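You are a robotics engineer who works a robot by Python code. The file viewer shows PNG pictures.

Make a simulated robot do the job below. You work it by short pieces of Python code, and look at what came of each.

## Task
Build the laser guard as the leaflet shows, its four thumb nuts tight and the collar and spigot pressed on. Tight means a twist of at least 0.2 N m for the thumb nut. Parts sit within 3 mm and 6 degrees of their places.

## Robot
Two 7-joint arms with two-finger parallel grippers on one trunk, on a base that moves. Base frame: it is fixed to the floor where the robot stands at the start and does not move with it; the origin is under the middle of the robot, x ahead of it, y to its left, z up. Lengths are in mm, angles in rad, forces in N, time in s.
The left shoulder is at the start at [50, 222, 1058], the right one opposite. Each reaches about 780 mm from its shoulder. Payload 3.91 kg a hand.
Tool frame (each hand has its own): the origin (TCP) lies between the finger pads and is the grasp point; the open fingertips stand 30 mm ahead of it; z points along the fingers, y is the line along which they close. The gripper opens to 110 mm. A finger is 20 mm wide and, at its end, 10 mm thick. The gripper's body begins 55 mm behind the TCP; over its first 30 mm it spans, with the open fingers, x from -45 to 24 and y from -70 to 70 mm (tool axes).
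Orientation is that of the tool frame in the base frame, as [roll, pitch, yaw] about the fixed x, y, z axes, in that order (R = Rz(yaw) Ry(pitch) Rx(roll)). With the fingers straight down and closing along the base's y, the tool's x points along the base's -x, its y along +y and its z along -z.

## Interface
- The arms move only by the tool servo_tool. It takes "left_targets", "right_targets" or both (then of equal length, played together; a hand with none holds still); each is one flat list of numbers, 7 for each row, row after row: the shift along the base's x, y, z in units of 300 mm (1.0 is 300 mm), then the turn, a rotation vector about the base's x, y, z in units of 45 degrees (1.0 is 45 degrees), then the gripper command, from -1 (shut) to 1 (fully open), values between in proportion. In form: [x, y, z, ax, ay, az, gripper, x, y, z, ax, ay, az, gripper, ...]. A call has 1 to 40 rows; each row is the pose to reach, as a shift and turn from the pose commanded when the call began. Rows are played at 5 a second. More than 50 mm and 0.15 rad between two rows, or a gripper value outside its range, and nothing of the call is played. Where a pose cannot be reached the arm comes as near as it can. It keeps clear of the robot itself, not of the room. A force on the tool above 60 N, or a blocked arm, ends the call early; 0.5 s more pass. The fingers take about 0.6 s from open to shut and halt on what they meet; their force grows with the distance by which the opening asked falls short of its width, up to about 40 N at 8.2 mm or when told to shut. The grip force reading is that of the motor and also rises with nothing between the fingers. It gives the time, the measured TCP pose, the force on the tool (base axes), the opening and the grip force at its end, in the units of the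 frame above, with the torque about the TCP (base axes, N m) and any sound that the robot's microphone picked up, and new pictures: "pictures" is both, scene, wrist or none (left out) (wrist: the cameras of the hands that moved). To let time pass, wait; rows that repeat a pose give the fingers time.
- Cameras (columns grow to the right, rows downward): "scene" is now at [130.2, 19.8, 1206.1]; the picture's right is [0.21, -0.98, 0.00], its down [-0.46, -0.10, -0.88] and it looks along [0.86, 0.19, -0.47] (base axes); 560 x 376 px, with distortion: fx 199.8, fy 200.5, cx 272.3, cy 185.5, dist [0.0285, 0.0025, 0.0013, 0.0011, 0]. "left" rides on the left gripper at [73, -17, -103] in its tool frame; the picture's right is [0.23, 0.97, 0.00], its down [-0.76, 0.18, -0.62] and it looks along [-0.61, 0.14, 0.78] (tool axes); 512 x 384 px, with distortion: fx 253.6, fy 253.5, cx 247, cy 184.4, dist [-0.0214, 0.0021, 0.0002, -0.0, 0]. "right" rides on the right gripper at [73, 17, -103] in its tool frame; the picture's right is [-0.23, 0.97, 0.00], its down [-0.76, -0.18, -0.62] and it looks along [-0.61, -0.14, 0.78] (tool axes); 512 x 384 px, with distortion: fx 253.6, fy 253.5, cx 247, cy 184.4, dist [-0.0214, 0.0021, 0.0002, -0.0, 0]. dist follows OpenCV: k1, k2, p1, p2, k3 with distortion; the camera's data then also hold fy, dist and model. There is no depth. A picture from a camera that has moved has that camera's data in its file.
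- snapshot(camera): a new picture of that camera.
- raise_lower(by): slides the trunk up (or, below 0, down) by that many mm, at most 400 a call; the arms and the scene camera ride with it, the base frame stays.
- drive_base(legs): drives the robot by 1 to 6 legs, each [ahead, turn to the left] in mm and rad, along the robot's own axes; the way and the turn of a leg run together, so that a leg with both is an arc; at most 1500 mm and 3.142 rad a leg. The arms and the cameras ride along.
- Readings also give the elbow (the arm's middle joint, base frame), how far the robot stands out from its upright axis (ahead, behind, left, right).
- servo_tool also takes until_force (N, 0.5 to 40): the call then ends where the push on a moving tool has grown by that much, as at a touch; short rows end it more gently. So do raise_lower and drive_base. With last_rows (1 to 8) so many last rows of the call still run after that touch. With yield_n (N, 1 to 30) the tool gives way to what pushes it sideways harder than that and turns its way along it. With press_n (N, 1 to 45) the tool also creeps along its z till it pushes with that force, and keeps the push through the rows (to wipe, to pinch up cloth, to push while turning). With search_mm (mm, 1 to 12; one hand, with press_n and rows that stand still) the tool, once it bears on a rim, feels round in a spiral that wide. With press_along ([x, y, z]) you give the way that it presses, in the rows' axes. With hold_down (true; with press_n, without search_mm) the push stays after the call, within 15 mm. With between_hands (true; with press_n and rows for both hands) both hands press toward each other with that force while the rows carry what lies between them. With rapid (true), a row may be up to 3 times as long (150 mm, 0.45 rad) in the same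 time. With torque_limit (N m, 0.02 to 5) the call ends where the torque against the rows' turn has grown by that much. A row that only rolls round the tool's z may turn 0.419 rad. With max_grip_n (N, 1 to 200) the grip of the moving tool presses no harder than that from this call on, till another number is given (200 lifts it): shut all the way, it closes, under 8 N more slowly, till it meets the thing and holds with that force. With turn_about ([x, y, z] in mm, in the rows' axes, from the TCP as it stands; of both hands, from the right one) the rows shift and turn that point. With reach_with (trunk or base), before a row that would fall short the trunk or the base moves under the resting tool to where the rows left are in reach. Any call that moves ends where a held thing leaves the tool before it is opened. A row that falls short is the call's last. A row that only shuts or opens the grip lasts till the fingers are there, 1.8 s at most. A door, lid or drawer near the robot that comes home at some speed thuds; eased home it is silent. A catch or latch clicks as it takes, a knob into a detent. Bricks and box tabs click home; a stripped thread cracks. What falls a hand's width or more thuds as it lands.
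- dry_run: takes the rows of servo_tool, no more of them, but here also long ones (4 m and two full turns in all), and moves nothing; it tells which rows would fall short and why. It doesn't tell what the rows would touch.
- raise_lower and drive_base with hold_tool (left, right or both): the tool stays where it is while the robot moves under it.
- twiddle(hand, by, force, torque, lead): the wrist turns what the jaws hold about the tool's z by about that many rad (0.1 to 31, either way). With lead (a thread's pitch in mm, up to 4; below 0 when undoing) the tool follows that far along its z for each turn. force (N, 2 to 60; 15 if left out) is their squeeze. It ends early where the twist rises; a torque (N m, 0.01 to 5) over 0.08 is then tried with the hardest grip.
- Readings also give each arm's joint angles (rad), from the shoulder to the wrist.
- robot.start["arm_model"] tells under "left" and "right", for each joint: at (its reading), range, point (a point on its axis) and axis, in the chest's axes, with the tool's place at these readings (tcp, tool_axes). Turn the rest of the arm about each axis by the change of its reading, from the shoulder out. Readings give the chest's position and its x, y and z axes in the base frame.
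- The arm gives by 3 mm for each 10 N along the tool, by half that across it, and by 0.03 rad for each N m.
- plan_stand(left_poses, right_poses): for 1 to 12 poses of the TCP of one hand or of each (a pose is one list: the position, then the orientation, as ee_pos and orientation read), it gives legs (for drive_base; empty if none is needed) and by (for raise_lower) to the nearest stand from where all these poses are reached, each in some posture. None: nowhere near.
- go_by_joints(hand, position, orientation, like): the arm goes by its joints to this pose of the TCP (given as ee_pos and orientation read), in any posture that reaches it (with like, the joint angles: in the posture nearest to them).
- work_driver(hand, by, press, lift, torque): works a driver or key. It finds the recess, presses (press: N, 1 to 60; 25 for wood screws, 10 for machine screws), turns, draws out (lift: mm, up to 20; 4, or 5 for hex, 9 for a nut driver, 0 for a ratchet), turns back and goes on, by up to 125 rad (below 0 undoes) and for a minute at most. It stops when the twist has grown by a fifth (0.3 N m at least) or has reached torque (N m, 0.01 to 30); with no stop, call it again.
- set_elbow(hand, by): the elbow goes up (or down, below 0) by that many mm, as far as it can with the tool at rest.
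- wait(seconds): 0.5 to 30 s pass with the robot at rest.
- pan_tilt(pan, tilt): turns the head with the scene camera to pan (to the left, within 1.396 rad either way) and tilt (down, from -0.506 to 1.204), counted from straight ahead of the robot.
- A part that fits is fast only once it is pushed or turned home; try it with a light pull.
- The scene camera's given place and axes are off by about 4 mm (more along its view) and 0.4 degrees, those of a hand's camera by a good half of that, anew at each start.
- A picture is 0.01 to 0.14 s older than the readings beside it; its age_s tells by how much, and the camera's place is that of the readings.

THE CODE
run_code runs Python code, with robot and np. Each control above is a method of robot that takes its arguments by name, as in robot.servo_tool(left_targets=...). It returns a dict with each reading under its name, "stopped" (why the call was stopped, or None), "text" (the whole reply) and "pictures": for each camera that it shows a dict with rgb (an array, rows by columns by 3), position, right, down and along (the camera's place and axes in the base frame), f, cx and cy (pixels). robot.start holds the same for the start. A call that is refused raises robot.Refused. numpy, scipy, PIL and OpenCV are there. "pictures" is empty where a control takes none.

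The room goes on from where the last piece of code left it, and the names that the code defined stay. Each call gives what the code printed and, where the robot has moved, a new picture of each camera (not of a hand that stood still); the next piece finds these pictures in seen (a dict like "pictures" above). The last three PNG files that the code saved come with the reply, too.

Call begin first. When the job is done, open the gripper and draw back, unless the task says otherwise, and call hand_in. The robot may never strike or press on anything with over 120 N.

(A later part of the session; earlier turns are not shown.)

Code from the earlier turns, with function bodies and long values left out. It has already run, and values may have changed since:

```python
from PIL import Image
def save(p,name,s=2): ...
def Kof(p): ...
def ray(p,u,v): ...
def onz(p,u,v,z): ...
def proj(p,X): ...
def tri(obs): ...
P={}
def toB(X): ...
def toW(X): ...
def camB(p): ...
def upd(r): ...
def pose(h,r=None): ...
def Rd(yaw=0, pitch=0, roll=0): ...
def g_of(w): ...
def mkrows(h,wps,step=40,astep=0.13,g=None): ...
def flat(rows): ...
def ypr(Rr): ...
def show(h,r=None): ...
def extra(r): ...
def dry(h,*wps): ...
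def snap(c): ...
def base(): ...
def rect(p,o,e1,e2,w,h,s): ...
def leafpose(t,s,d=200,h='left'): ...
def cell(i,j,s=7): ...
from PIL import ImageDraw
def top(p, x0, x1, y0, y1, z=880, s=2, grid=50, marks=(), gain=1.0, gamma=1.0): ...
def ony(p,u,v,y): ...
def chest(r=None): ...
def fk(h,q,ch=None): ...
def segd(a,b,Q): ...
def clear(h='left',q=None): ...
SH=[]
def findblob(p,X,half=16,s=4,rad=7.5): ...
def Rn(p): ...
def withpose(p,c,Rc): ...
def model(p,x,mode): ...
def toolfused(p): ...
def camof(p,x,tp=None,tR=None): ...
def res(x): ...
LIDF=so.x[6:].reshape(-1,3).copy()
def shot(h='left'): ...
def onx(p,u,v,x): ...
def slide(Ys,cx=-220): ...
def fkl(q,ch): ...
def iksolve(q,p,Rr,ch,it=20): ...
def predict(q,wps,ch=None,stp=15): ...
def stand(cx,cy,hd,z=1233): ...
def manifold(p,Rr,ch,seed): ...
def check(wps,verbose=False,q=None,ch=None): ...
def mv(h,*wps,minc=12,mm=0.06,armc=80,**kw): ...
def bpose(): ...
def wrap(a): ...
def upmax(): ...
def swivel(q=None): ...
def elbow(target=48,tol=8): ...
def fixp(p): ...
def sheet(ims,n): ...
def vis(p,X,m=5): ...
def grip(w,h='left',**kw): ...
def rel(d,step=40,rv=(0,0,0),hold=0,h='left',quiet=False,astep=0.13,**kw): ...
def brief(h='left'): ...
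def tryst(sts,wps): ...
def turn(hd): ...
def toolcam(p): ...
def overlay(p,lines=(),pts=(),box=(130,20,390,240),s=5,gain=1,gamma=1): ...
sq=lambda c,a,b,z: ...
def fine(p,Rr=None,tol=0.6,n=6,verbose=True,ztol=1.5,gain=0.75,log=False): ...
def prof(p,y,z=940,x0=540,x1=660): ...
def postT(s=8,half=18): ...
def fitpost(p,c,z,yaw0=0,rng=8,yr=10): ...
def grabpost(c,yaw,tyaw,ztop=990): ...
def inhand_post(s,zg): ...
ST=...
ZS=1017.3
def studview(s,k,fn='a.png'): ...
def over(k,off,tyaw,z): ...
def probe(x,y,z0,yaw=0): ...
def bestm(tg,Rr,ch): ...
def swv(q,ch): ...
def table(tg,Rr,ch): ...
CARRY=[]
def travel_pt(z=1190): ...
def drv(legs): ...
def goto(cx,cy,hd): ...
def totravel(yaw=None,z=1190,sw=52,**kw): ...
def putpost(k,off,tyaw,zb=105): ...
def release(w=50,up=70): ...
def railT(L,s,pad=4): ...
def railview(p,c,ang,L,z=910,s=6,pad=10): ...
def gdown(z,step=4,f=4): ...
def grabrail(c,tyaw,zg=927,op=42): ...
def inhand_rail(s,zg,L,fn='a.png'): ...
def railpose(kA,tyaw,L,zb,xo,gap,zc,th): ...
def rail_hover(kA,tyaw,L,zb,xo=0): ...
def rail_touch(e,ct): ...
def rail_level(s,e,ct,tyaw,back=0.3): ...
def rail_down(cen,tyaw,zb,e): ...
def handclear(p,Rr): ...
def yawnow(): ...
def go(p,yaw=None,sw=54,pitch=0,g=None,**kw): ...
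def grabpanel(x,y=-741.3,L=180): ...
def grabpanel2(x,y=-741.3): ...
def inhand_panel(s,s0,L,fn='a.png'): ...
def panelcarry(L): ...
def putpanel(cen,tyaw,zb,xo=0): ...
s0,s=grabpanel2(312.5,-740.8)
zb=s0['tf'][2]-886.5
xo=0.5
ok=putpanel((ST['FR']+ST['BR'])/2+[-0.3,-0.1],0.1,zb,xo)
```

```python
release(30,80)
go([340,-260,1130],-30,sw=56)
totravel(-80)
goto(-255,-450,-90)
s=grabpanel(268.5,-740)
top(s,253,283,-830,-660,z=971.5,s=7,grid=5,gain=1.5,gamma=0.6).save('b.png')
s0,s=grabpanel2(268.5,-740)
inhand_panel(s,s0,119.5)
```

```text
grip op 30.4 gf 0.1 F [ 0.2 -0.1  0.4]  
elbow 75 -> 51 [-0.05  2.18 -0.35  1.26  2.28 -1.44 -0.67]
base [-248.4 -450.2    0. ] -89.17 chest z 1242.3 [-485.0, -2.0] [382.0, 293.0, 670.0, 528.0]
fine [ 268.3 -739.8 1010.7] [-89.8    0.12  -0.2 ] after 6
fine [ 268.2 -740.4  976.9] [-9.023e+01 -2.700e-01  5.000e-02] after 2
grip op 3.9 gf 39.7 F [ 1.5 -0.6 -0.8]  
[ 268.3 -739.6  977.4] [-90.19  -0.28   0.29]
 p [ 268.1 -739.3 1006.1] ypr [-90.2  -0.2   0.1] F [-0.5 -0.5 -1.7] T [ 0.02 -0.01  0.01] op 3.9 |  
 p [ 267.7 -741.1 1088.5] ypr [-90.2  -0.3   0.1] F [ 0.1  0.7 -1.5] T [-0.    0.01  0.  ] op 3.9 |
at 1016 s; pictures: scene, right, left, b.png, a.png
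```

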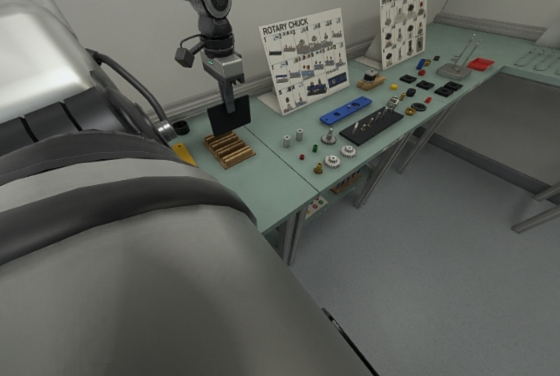

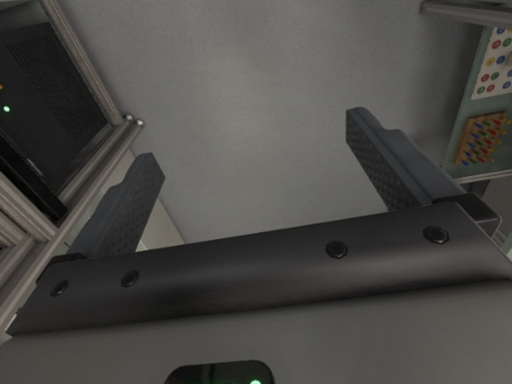

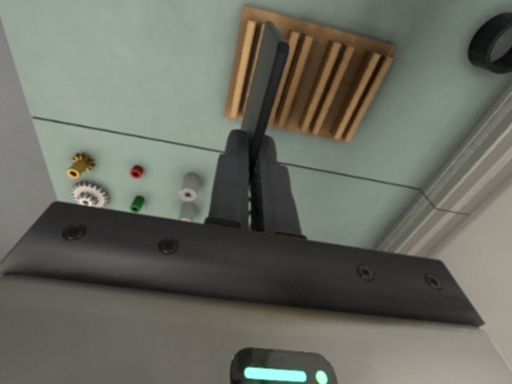

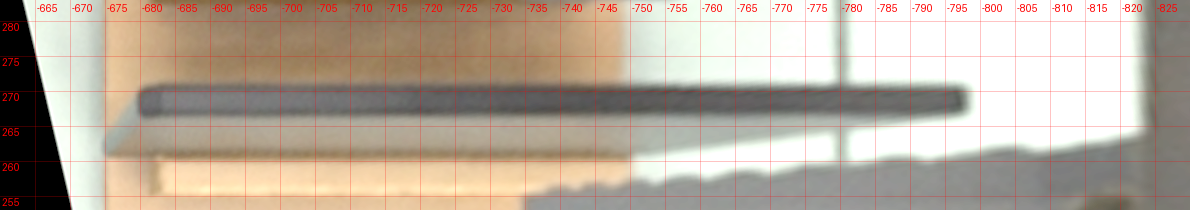

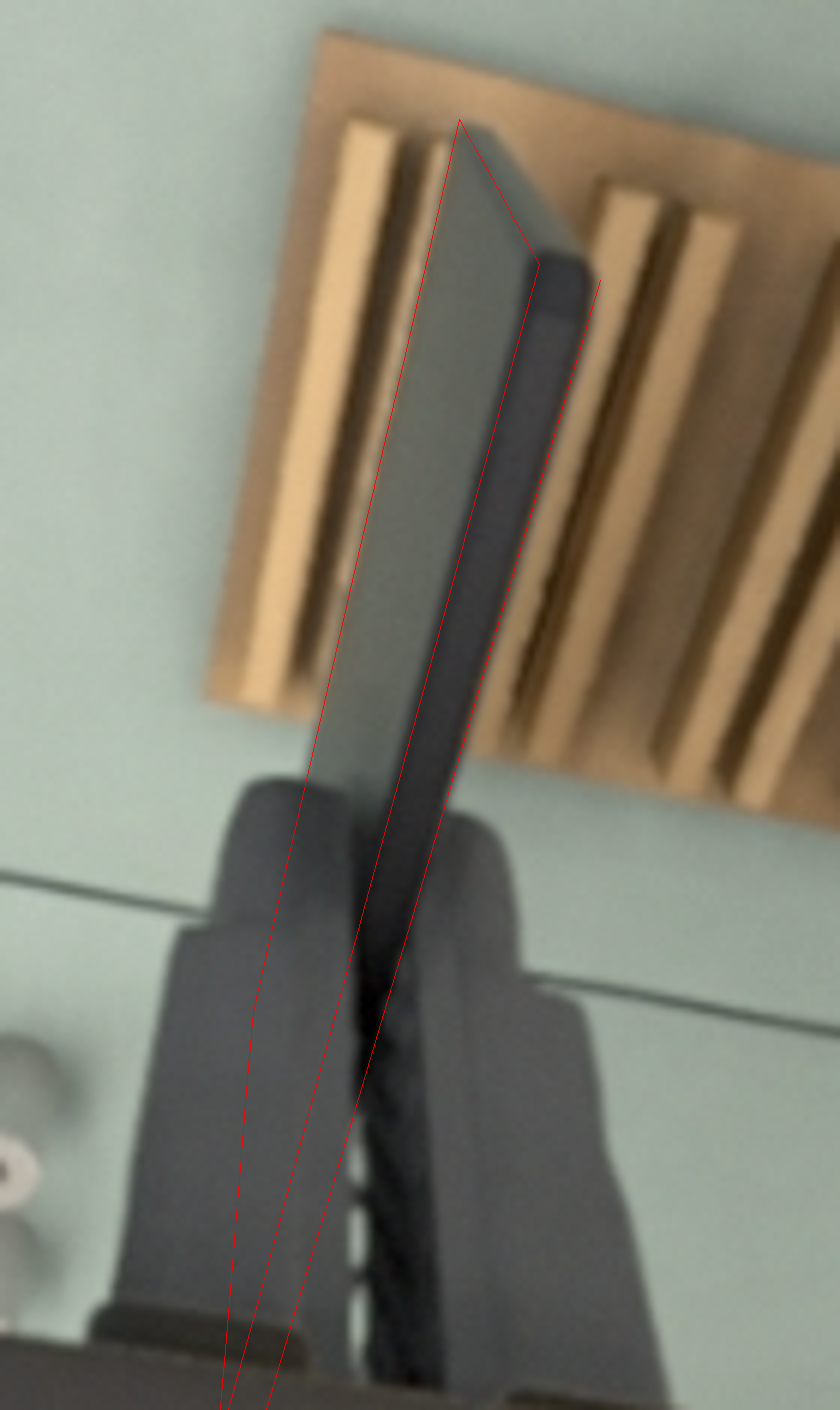

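```python
zb=s0['tf'][2]-886.5; xo=0.3; panelcarry(120)
totravel(-40)
goto(-255,-88,-62)
go([337,-79.7,1135],0.1,sw=56)
ok=putpanel((ST['FL']+ST['BL'])/2+[0,0.1],0.1,zb,xo);print(ok)
if ok:
    release(30,80)
    go([310,-165,1210],0,g=1);s=shot();P['frame2']=s
    top(s,235,440,-315,-45,z=1005,s=5,grid=0,gain=1.2,gamma=0.8).save('a.png')
```

```text
elbow 44 -> 50 [-0.04  2.19 -0.38  1.26  2.3  -1.42  0.38]
base [-255.8  -83.5    0. ] -61.72 chest z 1242.0 [-484.0, -2.0] [383.0, 293.0, 668.0, 528.0]
{'margin': 0.39, 'joint': 2, 'err': np.float64(0.0), 'up': 221, 'fore': 170, 'q': [0.2, 2.01, -0.77, 1.87, 1.9, -0.95, 1.05], 'elb': [201.0, 118.0, 1358.0]} [76, 62, 63]
fine [ 336.7  -79.2 1100.5] [ 0.3  -0.14  0.12] after 1
bottom [ 336.1  -79.  1009.6]
 p [ 336.8  -79.3 1085.2] ypr [ 0.3 -0.2  0.1] F [-1.4  0.6 -0.5] T [-0.01  0.02 -0.01] op 3.9 |  
 p [ 335.1  -77.1 1023.9] ypr [ 0.3 -0.1  0.1] F [ 0.1 -0.1 -0.4] T [-0.04  0.    0.01] op 3.9 |  
 p [ 336.1  -79.7 1009.7] ypr [ 0.3 -0.1  0.1] F [ 0.4  0.3 -1.3] T [-0.02  0.02 -0.01] op 3.9 | stopped in row 18 (left hand): the force on the tool changed by as much as was asked; the commanded pose now lies on the row's line, as far along as the tool got 
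bottom centre [336.1 -79.9 918.7] [ 0.31 -0.11  0.08]
True
grip op 30.1 gf 0.0 F [-0.1 -0.5 -0.3]
at 1043 s; pictures: scene, right, left, a.png
```

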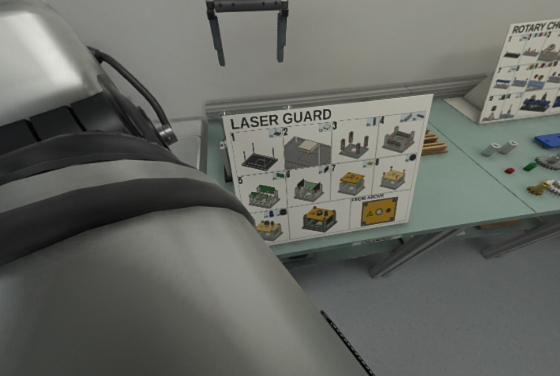

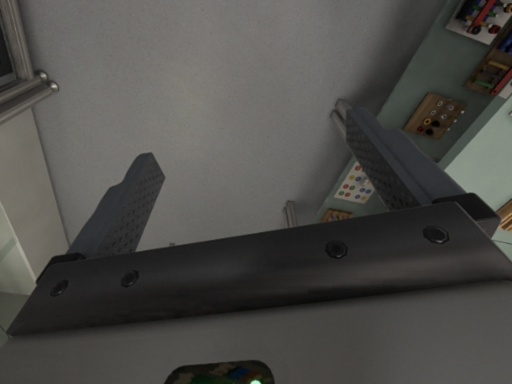

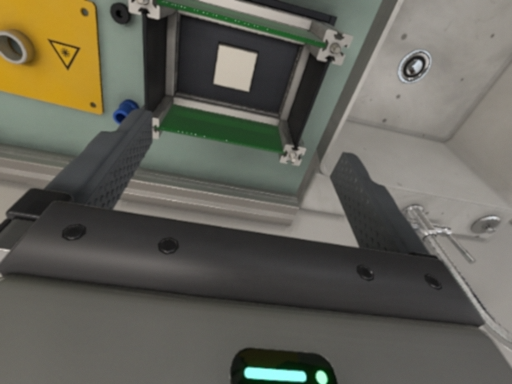

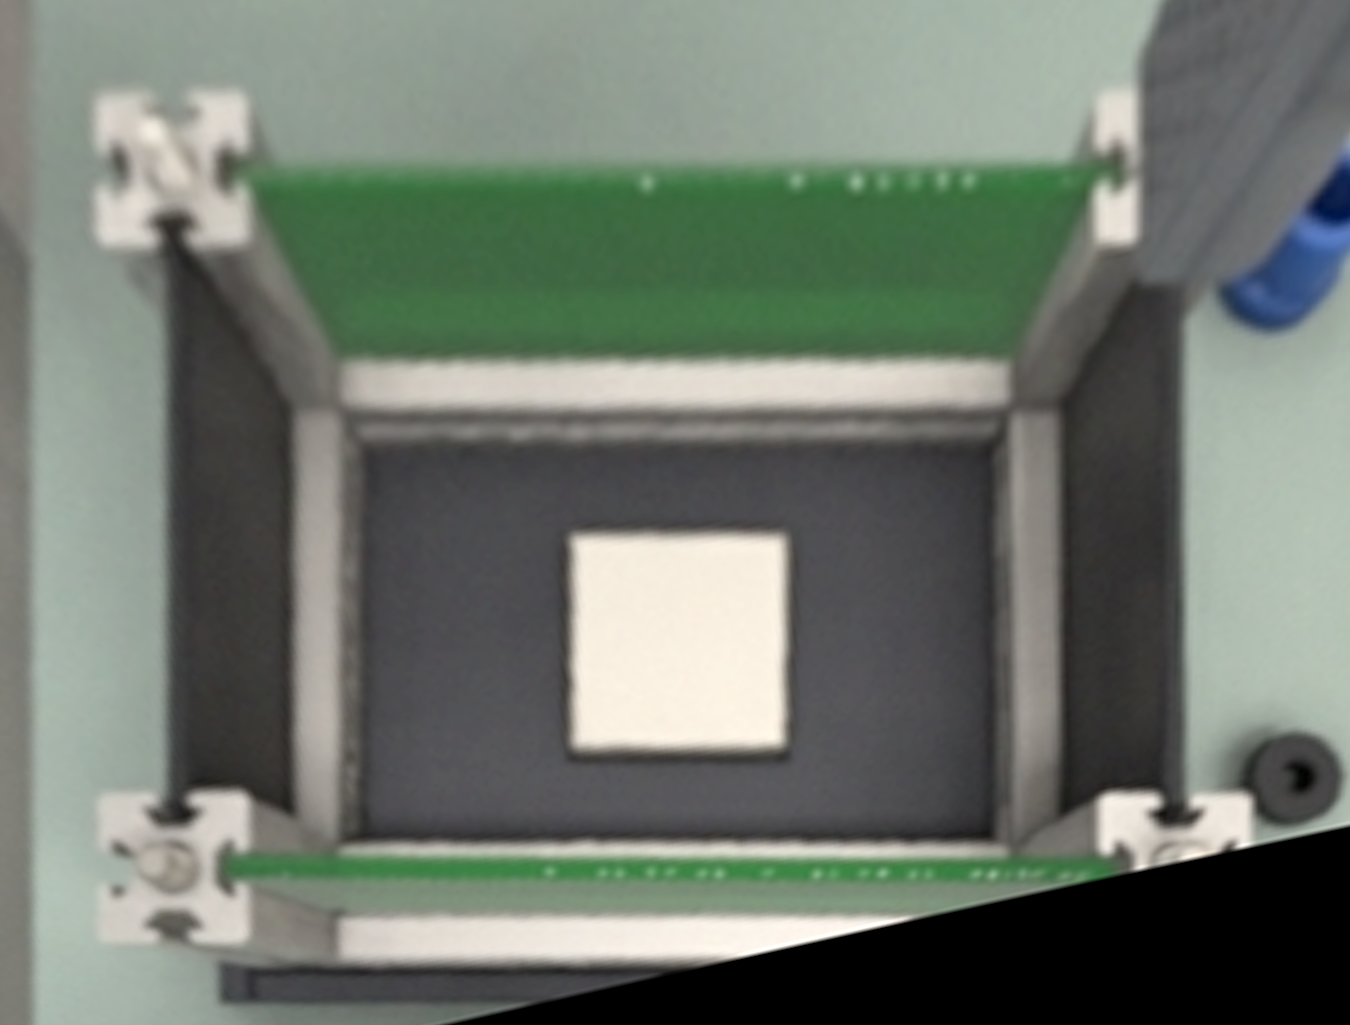

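```python
totravel(-30)
goto(-255,-300,-88)
lv=[]
for c,yw in[([345,-505,1100],-3),([378,-470,1060],-90),([410,-505,1060],-178)]:
    go(c,yw); rel([0,0,0],hold=1,quiet=True); lv.append(shot())
for p in lv:
    o=[(k,findblob(p,LIDF[k],rad=8 if k<4 else 9.5)) for k in range(5)]
    print([(k,(onz(p,*uv,885)-LIDF[k])[:2].round(1).tolist()) for k,uv in o if uv is not None])
sheet([top(p,345,410,-595,-475,z=905,s=8,grid=5) for p in lv],1).save('a.png');print([p['position'].round() for p in lv])
```

```text
elbow 69 -> 52 [-0.04  2.18 -0.35  1.26  2.27 -1.44  0.1 ]
base [-257.3 -297.2    0. ] -88.08 chest z 1242.3 [-483.0, -1.0] [383.0, 293.0, 674.0, 527.0]
[(0, [1.0, 1.5]), (1, [0.3, 1.4]), (3, [1.3, 0.8]), (4, [0.9, 1.7])]
[(0, [0.3, -0.9]), (2, [-0.2, -1.1]), (3, [0.1, -1.6]), (4, [0.2, -0.8])]
[(2, [1.0, 0.2]), (3, [1.0, -0.4]), (4, [0.6, 0.5])]
[array([ 270., -520., 1203.]), array([ 358., -398., 1163.]), array([ 482., -485., 1162.])]
at 1063 s; pictures: scene, right, left, a.png
```

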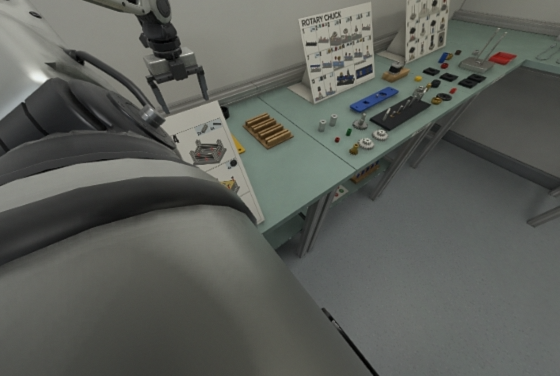

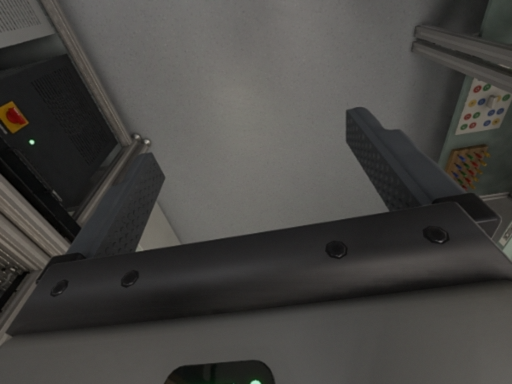

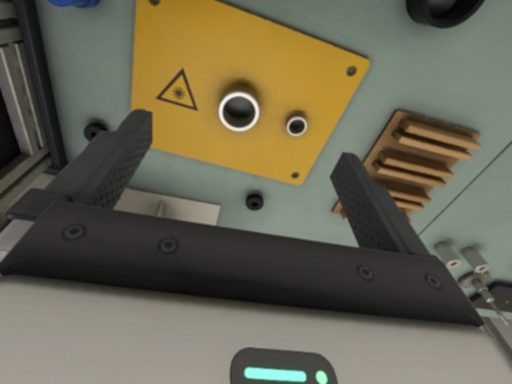

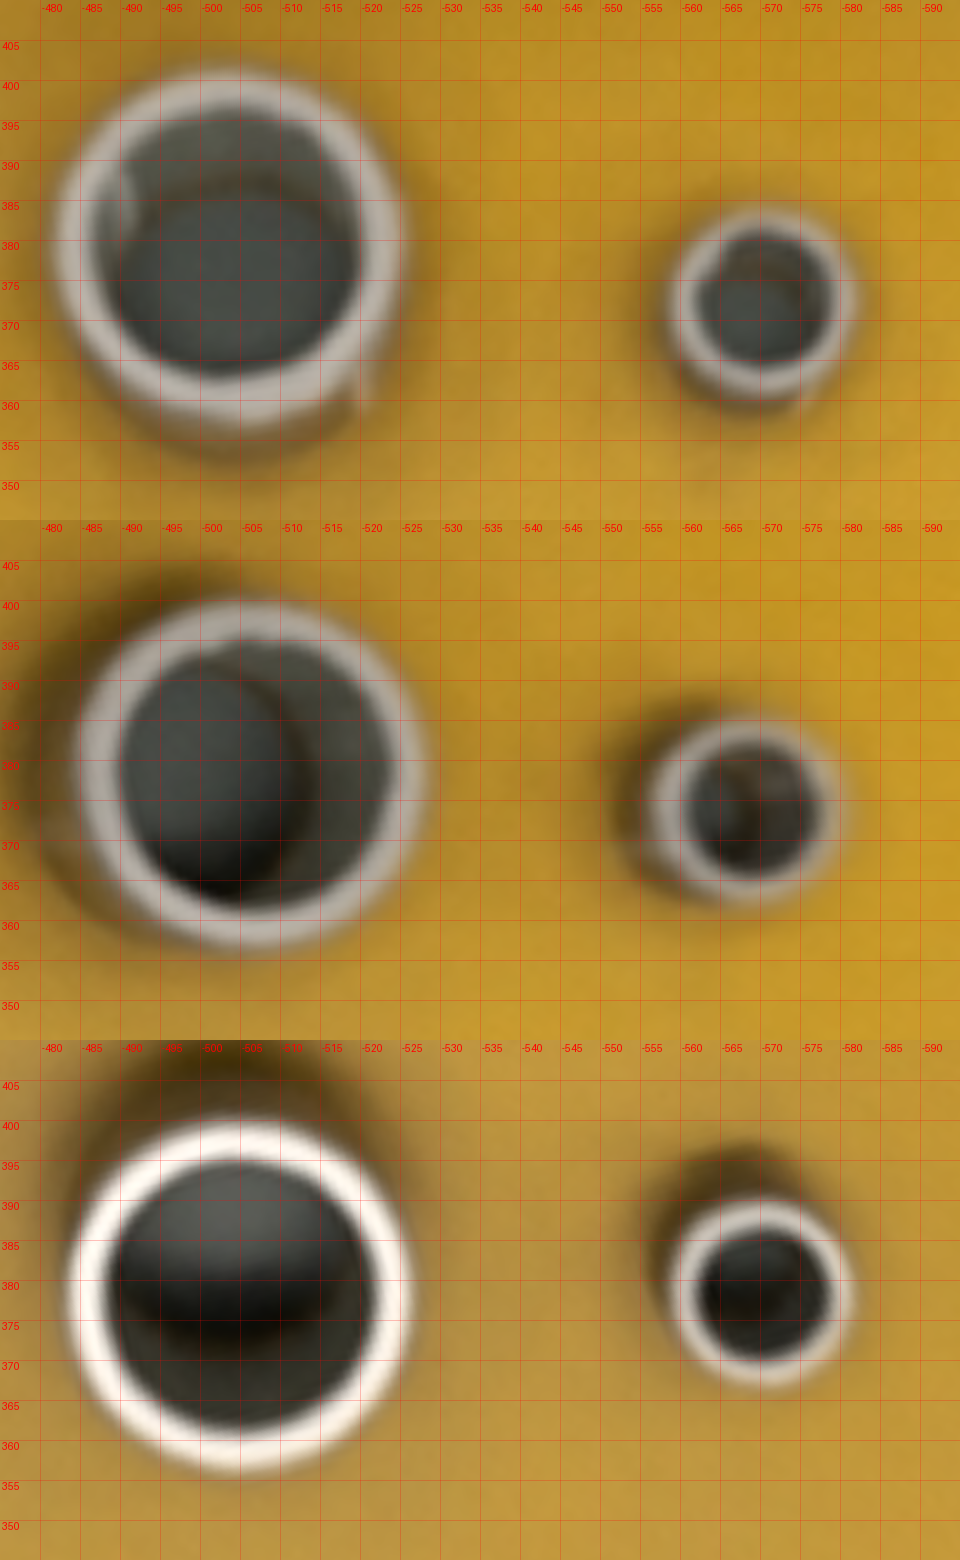

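```python
LC=np.array([378.1,-504.9]);LY=-3.1
go([378,-505,1060],LY,g=g_of(56))
mv('left',([378,-505,960],Rd(LY)),step=25,quiet=True)
s=fine([*LC,950],Rd(LY),tol=0.7)
d=check([([*LC,917],None)]);print(d)
assert gdown(918,3)
s=fine([*LC,917.5],Rd(LY),tol=0.6,n=4,ztol=1)
grip(0,max_grip_n=200)
s0=shot();print(s0['tf'].round(2),ypr(s0['Rf']).round(2))
rel([0,0,25],step=5,hold=2)
s=shot()
def lidinhand(p,zl):
    tc=toolcam(p)
    im=Image.fromarray(rect(tc,[-70,130,zl],[0,-1,0],[1,0,0],260,150,5)); d=ImageDraw.Draw(im,'RGBA')
    for y in(-115,-100,-66.5,0,66.4,100,115): d.line([((130-y)*5,0),((130-y)*5,750)],fill=(255,0,0,120))
    for x in(0,70): d.line([(0,(x+70)*5),(1300,(x+70)*5)],fill=(255,0,0,120))
    return im,tc
zl=s0['tf'][2]-885
sheet([lidinhand(p,zl)[0] for p in(s0,s)],1).save('a.png')
```

```text
fine [ 377.5 -505.4  950.4] [-3.05  0.06  0.18] after 1
{'margin': 0.72, 'joint': 2, 'err': np.float64(0.0), 'up': 126, 'fore': 155, 'q': [0.38, 1.8, -1.17, 1.47, 1.95, -0.85, 1.06], 'elb': [263.0, -315.0, 1292.0]}
fine [ 378.3 -504.9  917.1] [-3.    0.03  0.18] after 0
grip op 43.3 gf 40.2 F [0.2 0.5 0.2]  
[ 378.13 -505.01  917.18] [-3.    0.05  0.2 ]
 p [ 379.7 -505.7  943.9] ypr [-3.  -0.   0.1] F [-0.2 -0.2 -6.1] T [ 0.02 -0.    0.  ] op 43.3 |
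at 1079 s; pictures: scene, left, a.png
```

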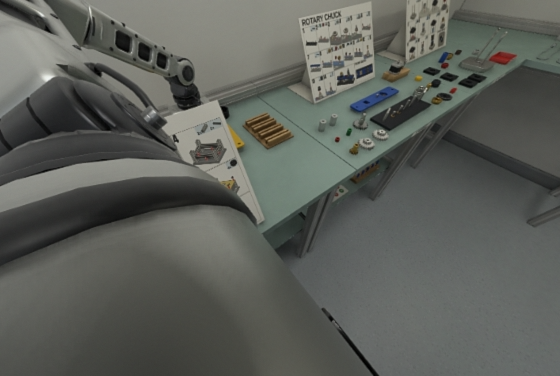

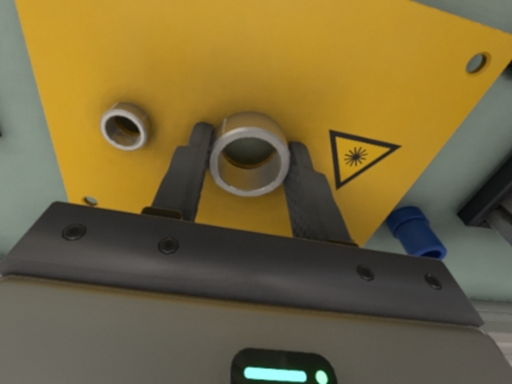

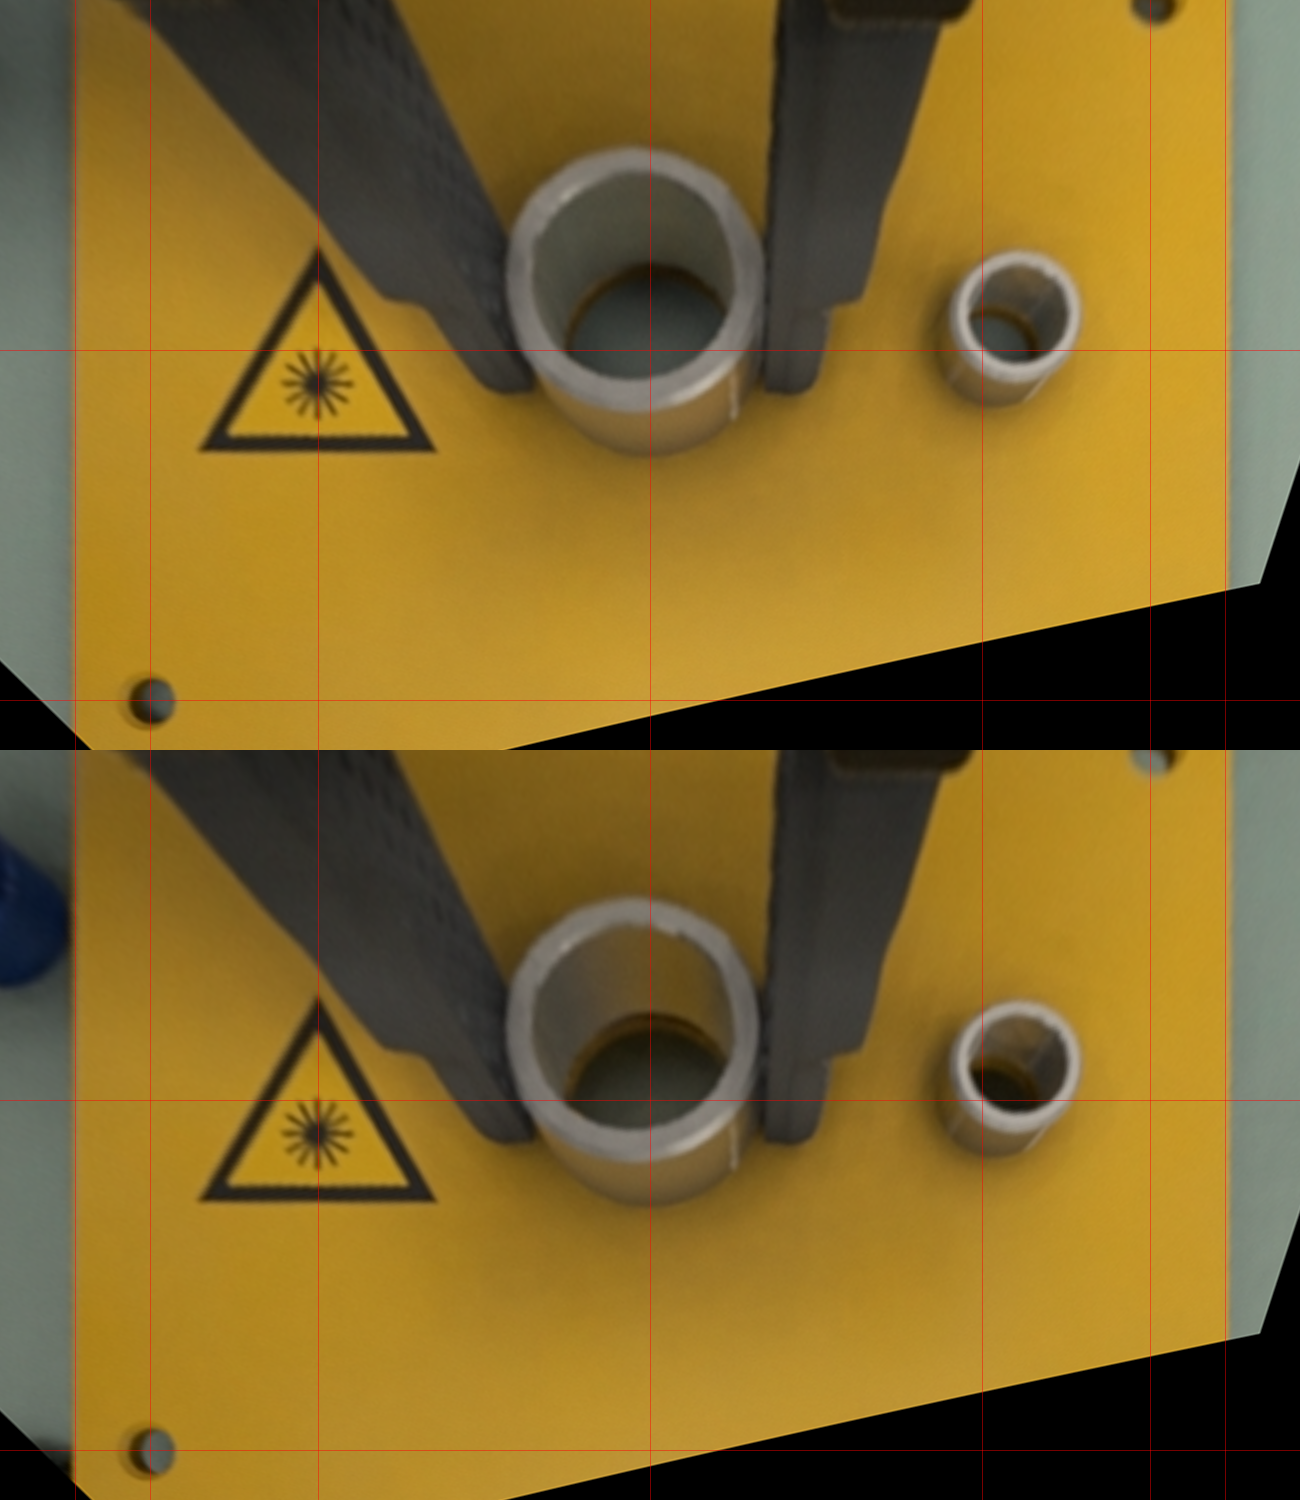

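```python
CARRY[:]=[((x,y,35),8) for x in np.linspace(-80,80,5) for y in np.linspace(-110,110,6)]
mv('left',([380,-505,1110],None),step=25,quiet=True)
totravel(-15,step=30,astep=0.1)
goto(-255,-88,-68)
FC=np.mean([ST[k] for k in ST],0);print(FC)
go([*FC,1110],0.15,step=30,astep=0.1)
zbl=zl+5
mv('left',([*FC,1066],Rd(0.15)),step=10,quiet=True)
s=fine([FC[0]+0.2,FC[1]+0.2,1022+zbl],Rd(0.15),tol=0.5)
lidinhand(s,zl)[0].save('a.png')
def holeviews(s,fn='b.png'):
    ims=[]
    for k in('FL','BR'):
        u,v=proj(s,[*ST[k],ZS])[0]; u,v=int(u),int(v)
        ims.append(np.array(overlay(s,[],[[*ST[k],ZS]],box=(u-25,v-25,u+25,v+25),s=12,gain=1.2,gamma=0.8)))
    sheet(ims,2).save(fn)
holeviews(s)
```

```text
elbow 65 -> 54 [-0.03  2.17 -0.33  1.27  2.25 -1.45  0.84]
base [-255.2  -88.9    0. ] -67.91 chest z 1242.4 [-484.0, -1.0] [389.0, 293.0, 655.0, 527.0]
[ 336.35  -179.725]
fine [ 336.2 -181.1 1059.2] [0.19 0.11 0.03] after 6
at 1097 s; pictures: scene, right, left, a.png, b.png
```

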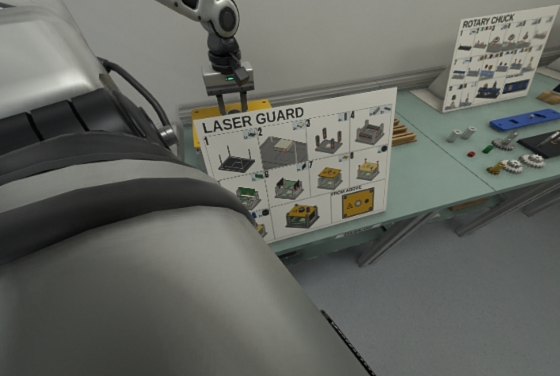

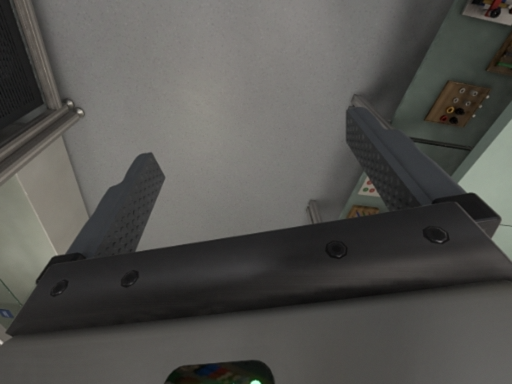

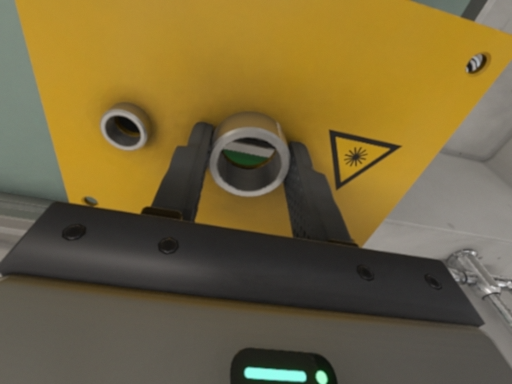

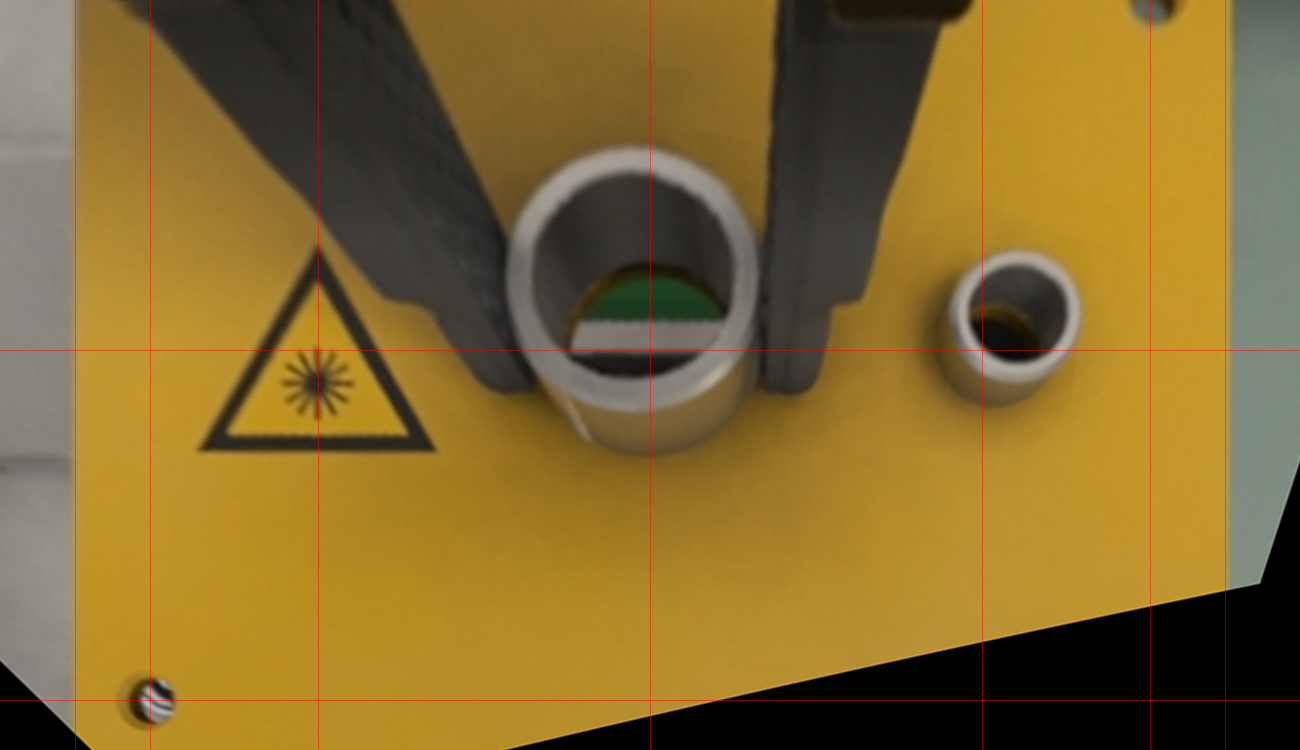

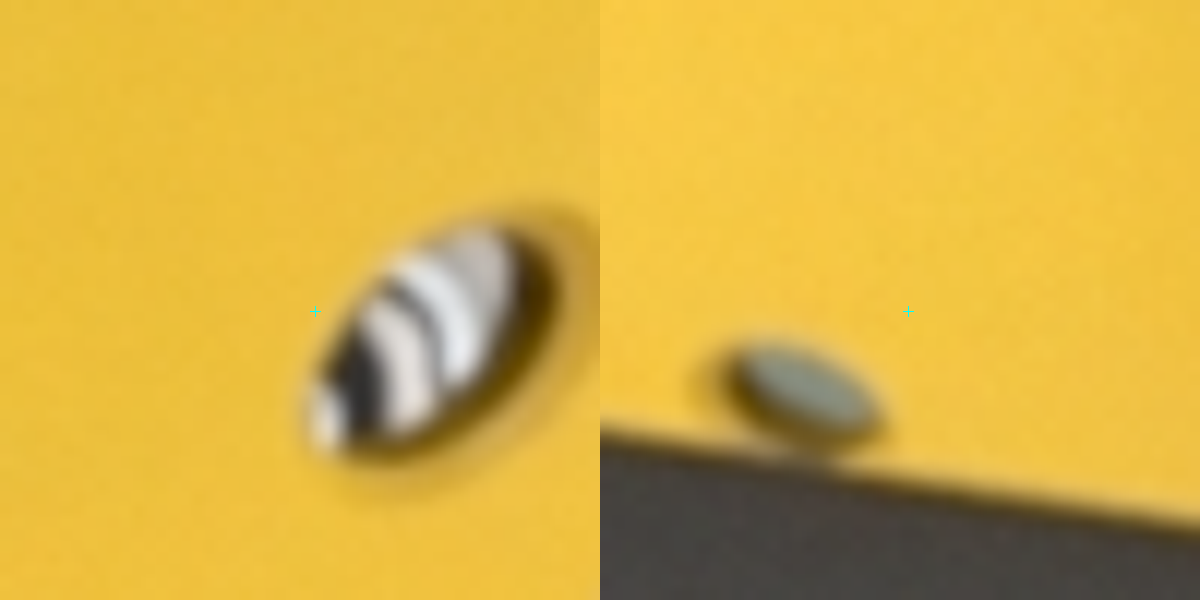

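```python
s=fine([FC[0]+0.2,FC[1]+0.2,1020+zbl],Rd(0.15),tol=0.55,n=8,gain=0.6,log=True)
r=rel([0,0,-22],step=1,until_force=5)
s=shot();print('lid underside z',s['tf'][2]-zbl,s['tf'].round(1))
holeviews(s);lidinhand(s,zl)[0].save('a.png')
```

```text
e [ 0.4  1.5 -2. ] [-0.03  0.11 -0.04] [424.0, -285.5, -0.536]
   e [ 0.2 -0.7 -1.5] [ 0.25 -0.42  0.32] [424.0, -285.5, -0.536]
   e [-0.1 -0.5 -0.3] [-0.21 -0.34  0.22] [424.0, -285.5, -0.536]
fine [ 336.6 -179.  1057.5] [-0.07 -0.34  0.21] after 2
 p [ 336.4 -179.2 1042.6] ypr [ 0.  -0.1  0. ] F [-0.8 -0.4 -6. ] T [-0.04  0.01  0.02] op 43.3 | stopped in row 19 (left hand): the force on the tool changed by as much as was asked; the commanded pose now lies on the row's line, as far along as the tool got 
lid underside z 1005.6424480914222 [ 336.3 -179.5 1042.8]
at 1103 s; pictures: scene, left, b.png, a.png
```

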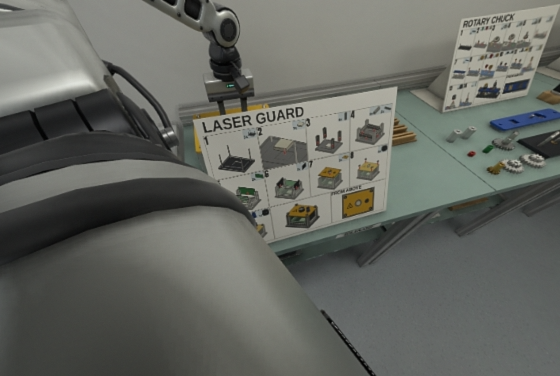

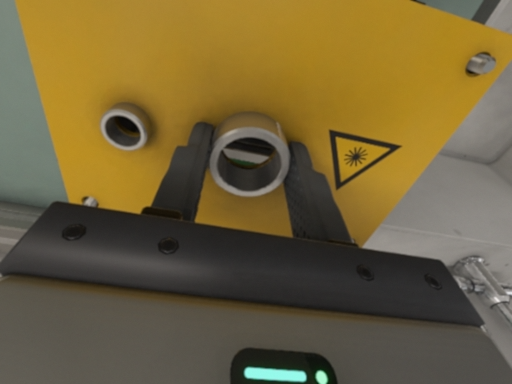

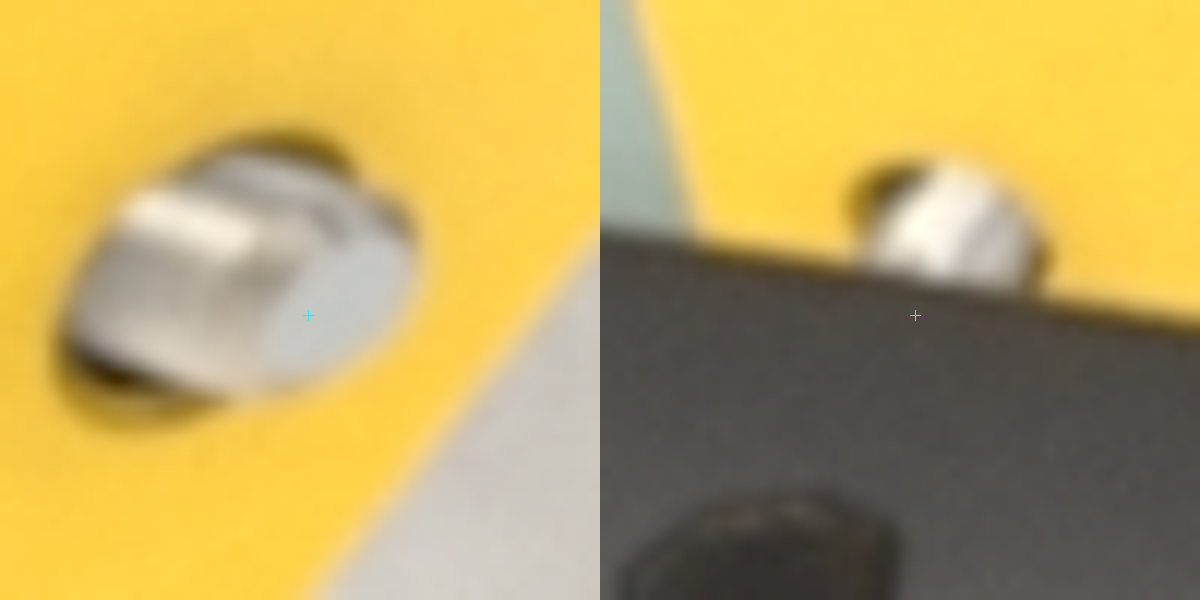

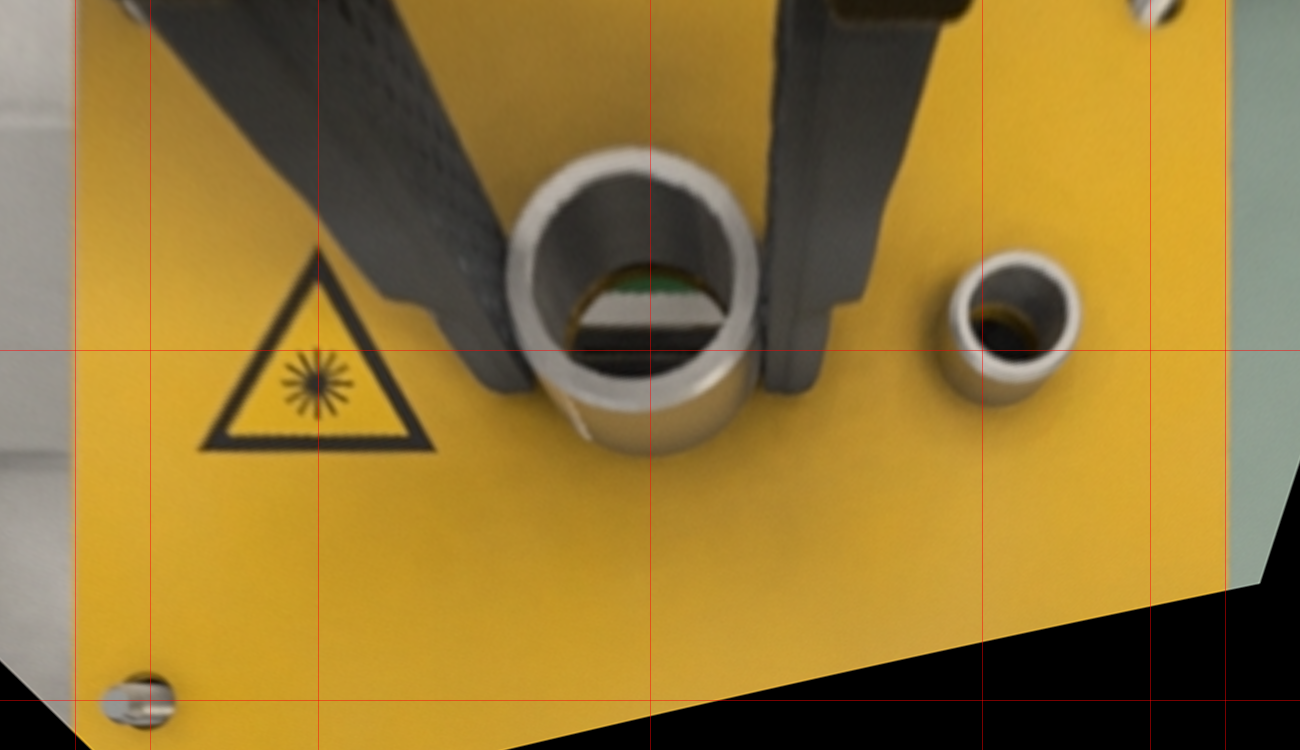

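```python
rel([0,0,-1.5],step=0.5,until_force=5)
release(58,70)
go([315,-168,1215],0,g=1);s=shot();P['lid_on']=s
top(s,235,440,-315,-45,z=1010,s=4,grid=0).save('a.png')
allv=[fixp(p) for p in SH if p['hand']=='left']
NUT={'A':(305,-349),'B':(247,-556),'C':(160,-55),'D':(90,-48)}
ims=[]
for k,c in NUT.items():
    vs=[p for p in allv if vis(p,[*c,890],12) and (k in'AB' or p['position'][1]>-300 and p['position'][0]>300)]
    vs=sorted(vs,key=lambda p:np.linalg.norm(p['position']-[*c,890]))
    sel=[]
    for p in vs:
        if all(np.linalg.norm(p['position']-q['position'])>60 for q in sel): sel.append(p)
    sel=sel[:4];print(k,[(p['id'],(p['position']-[*c,890]).round().tolist()) for p in sel])
    ims+=[np.array(top(p,c[0]-35,c[0]+35,c[1]-35,c[1]+35,z=892,s=5,grid=10,gain=1.3,gamma=0.6)) for p in sel]+[np.zeros((350,350,3),'u1')]*(4-len(sel))
sheet(ims,4).save('b.png')
```

```text
p [ 336.2 -180.3 1042.3] ypr [0.1 0.1 0.1] F [-0.7  0.1 -5.9] T [ 0.09 -0.    0.18] op 43.3 |  
grip op 58.2 gf 0.0 F [-0.1 -0.4  0.4]  
A [(167, [-44.0, 51.0, 155.0]), (296, [-43.0, 49.0, 220.0]), (114, [35.0, 89.0, 211.0]), (18, [-28.0, -109.0, 250.0])]
B [(202, [-96.0, -11.0, 137.0]), (104, [-88.0, -74.0, 196.0]), (133, [-181.0, 42.0, 200.0]), (215, [-188.0, -55.0, 253.0])]
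C [(129, [180.0, -6.0, 212.0]), (144, [197.0, -27.0, 291.0]), (122, [165.0, -8.0, 355.0]), (143, [197.0, -187.0, 292.0])]
D [(144, [267.0, -34.0, 291.0]), (122, [235.0, -15.0, 355.0]), (108, [233.0, -205.0, 350.0]), (50, [369.0, -81.0, 294.0])]
at 1107 s; pictures: scene, left, a.png, b.png
```

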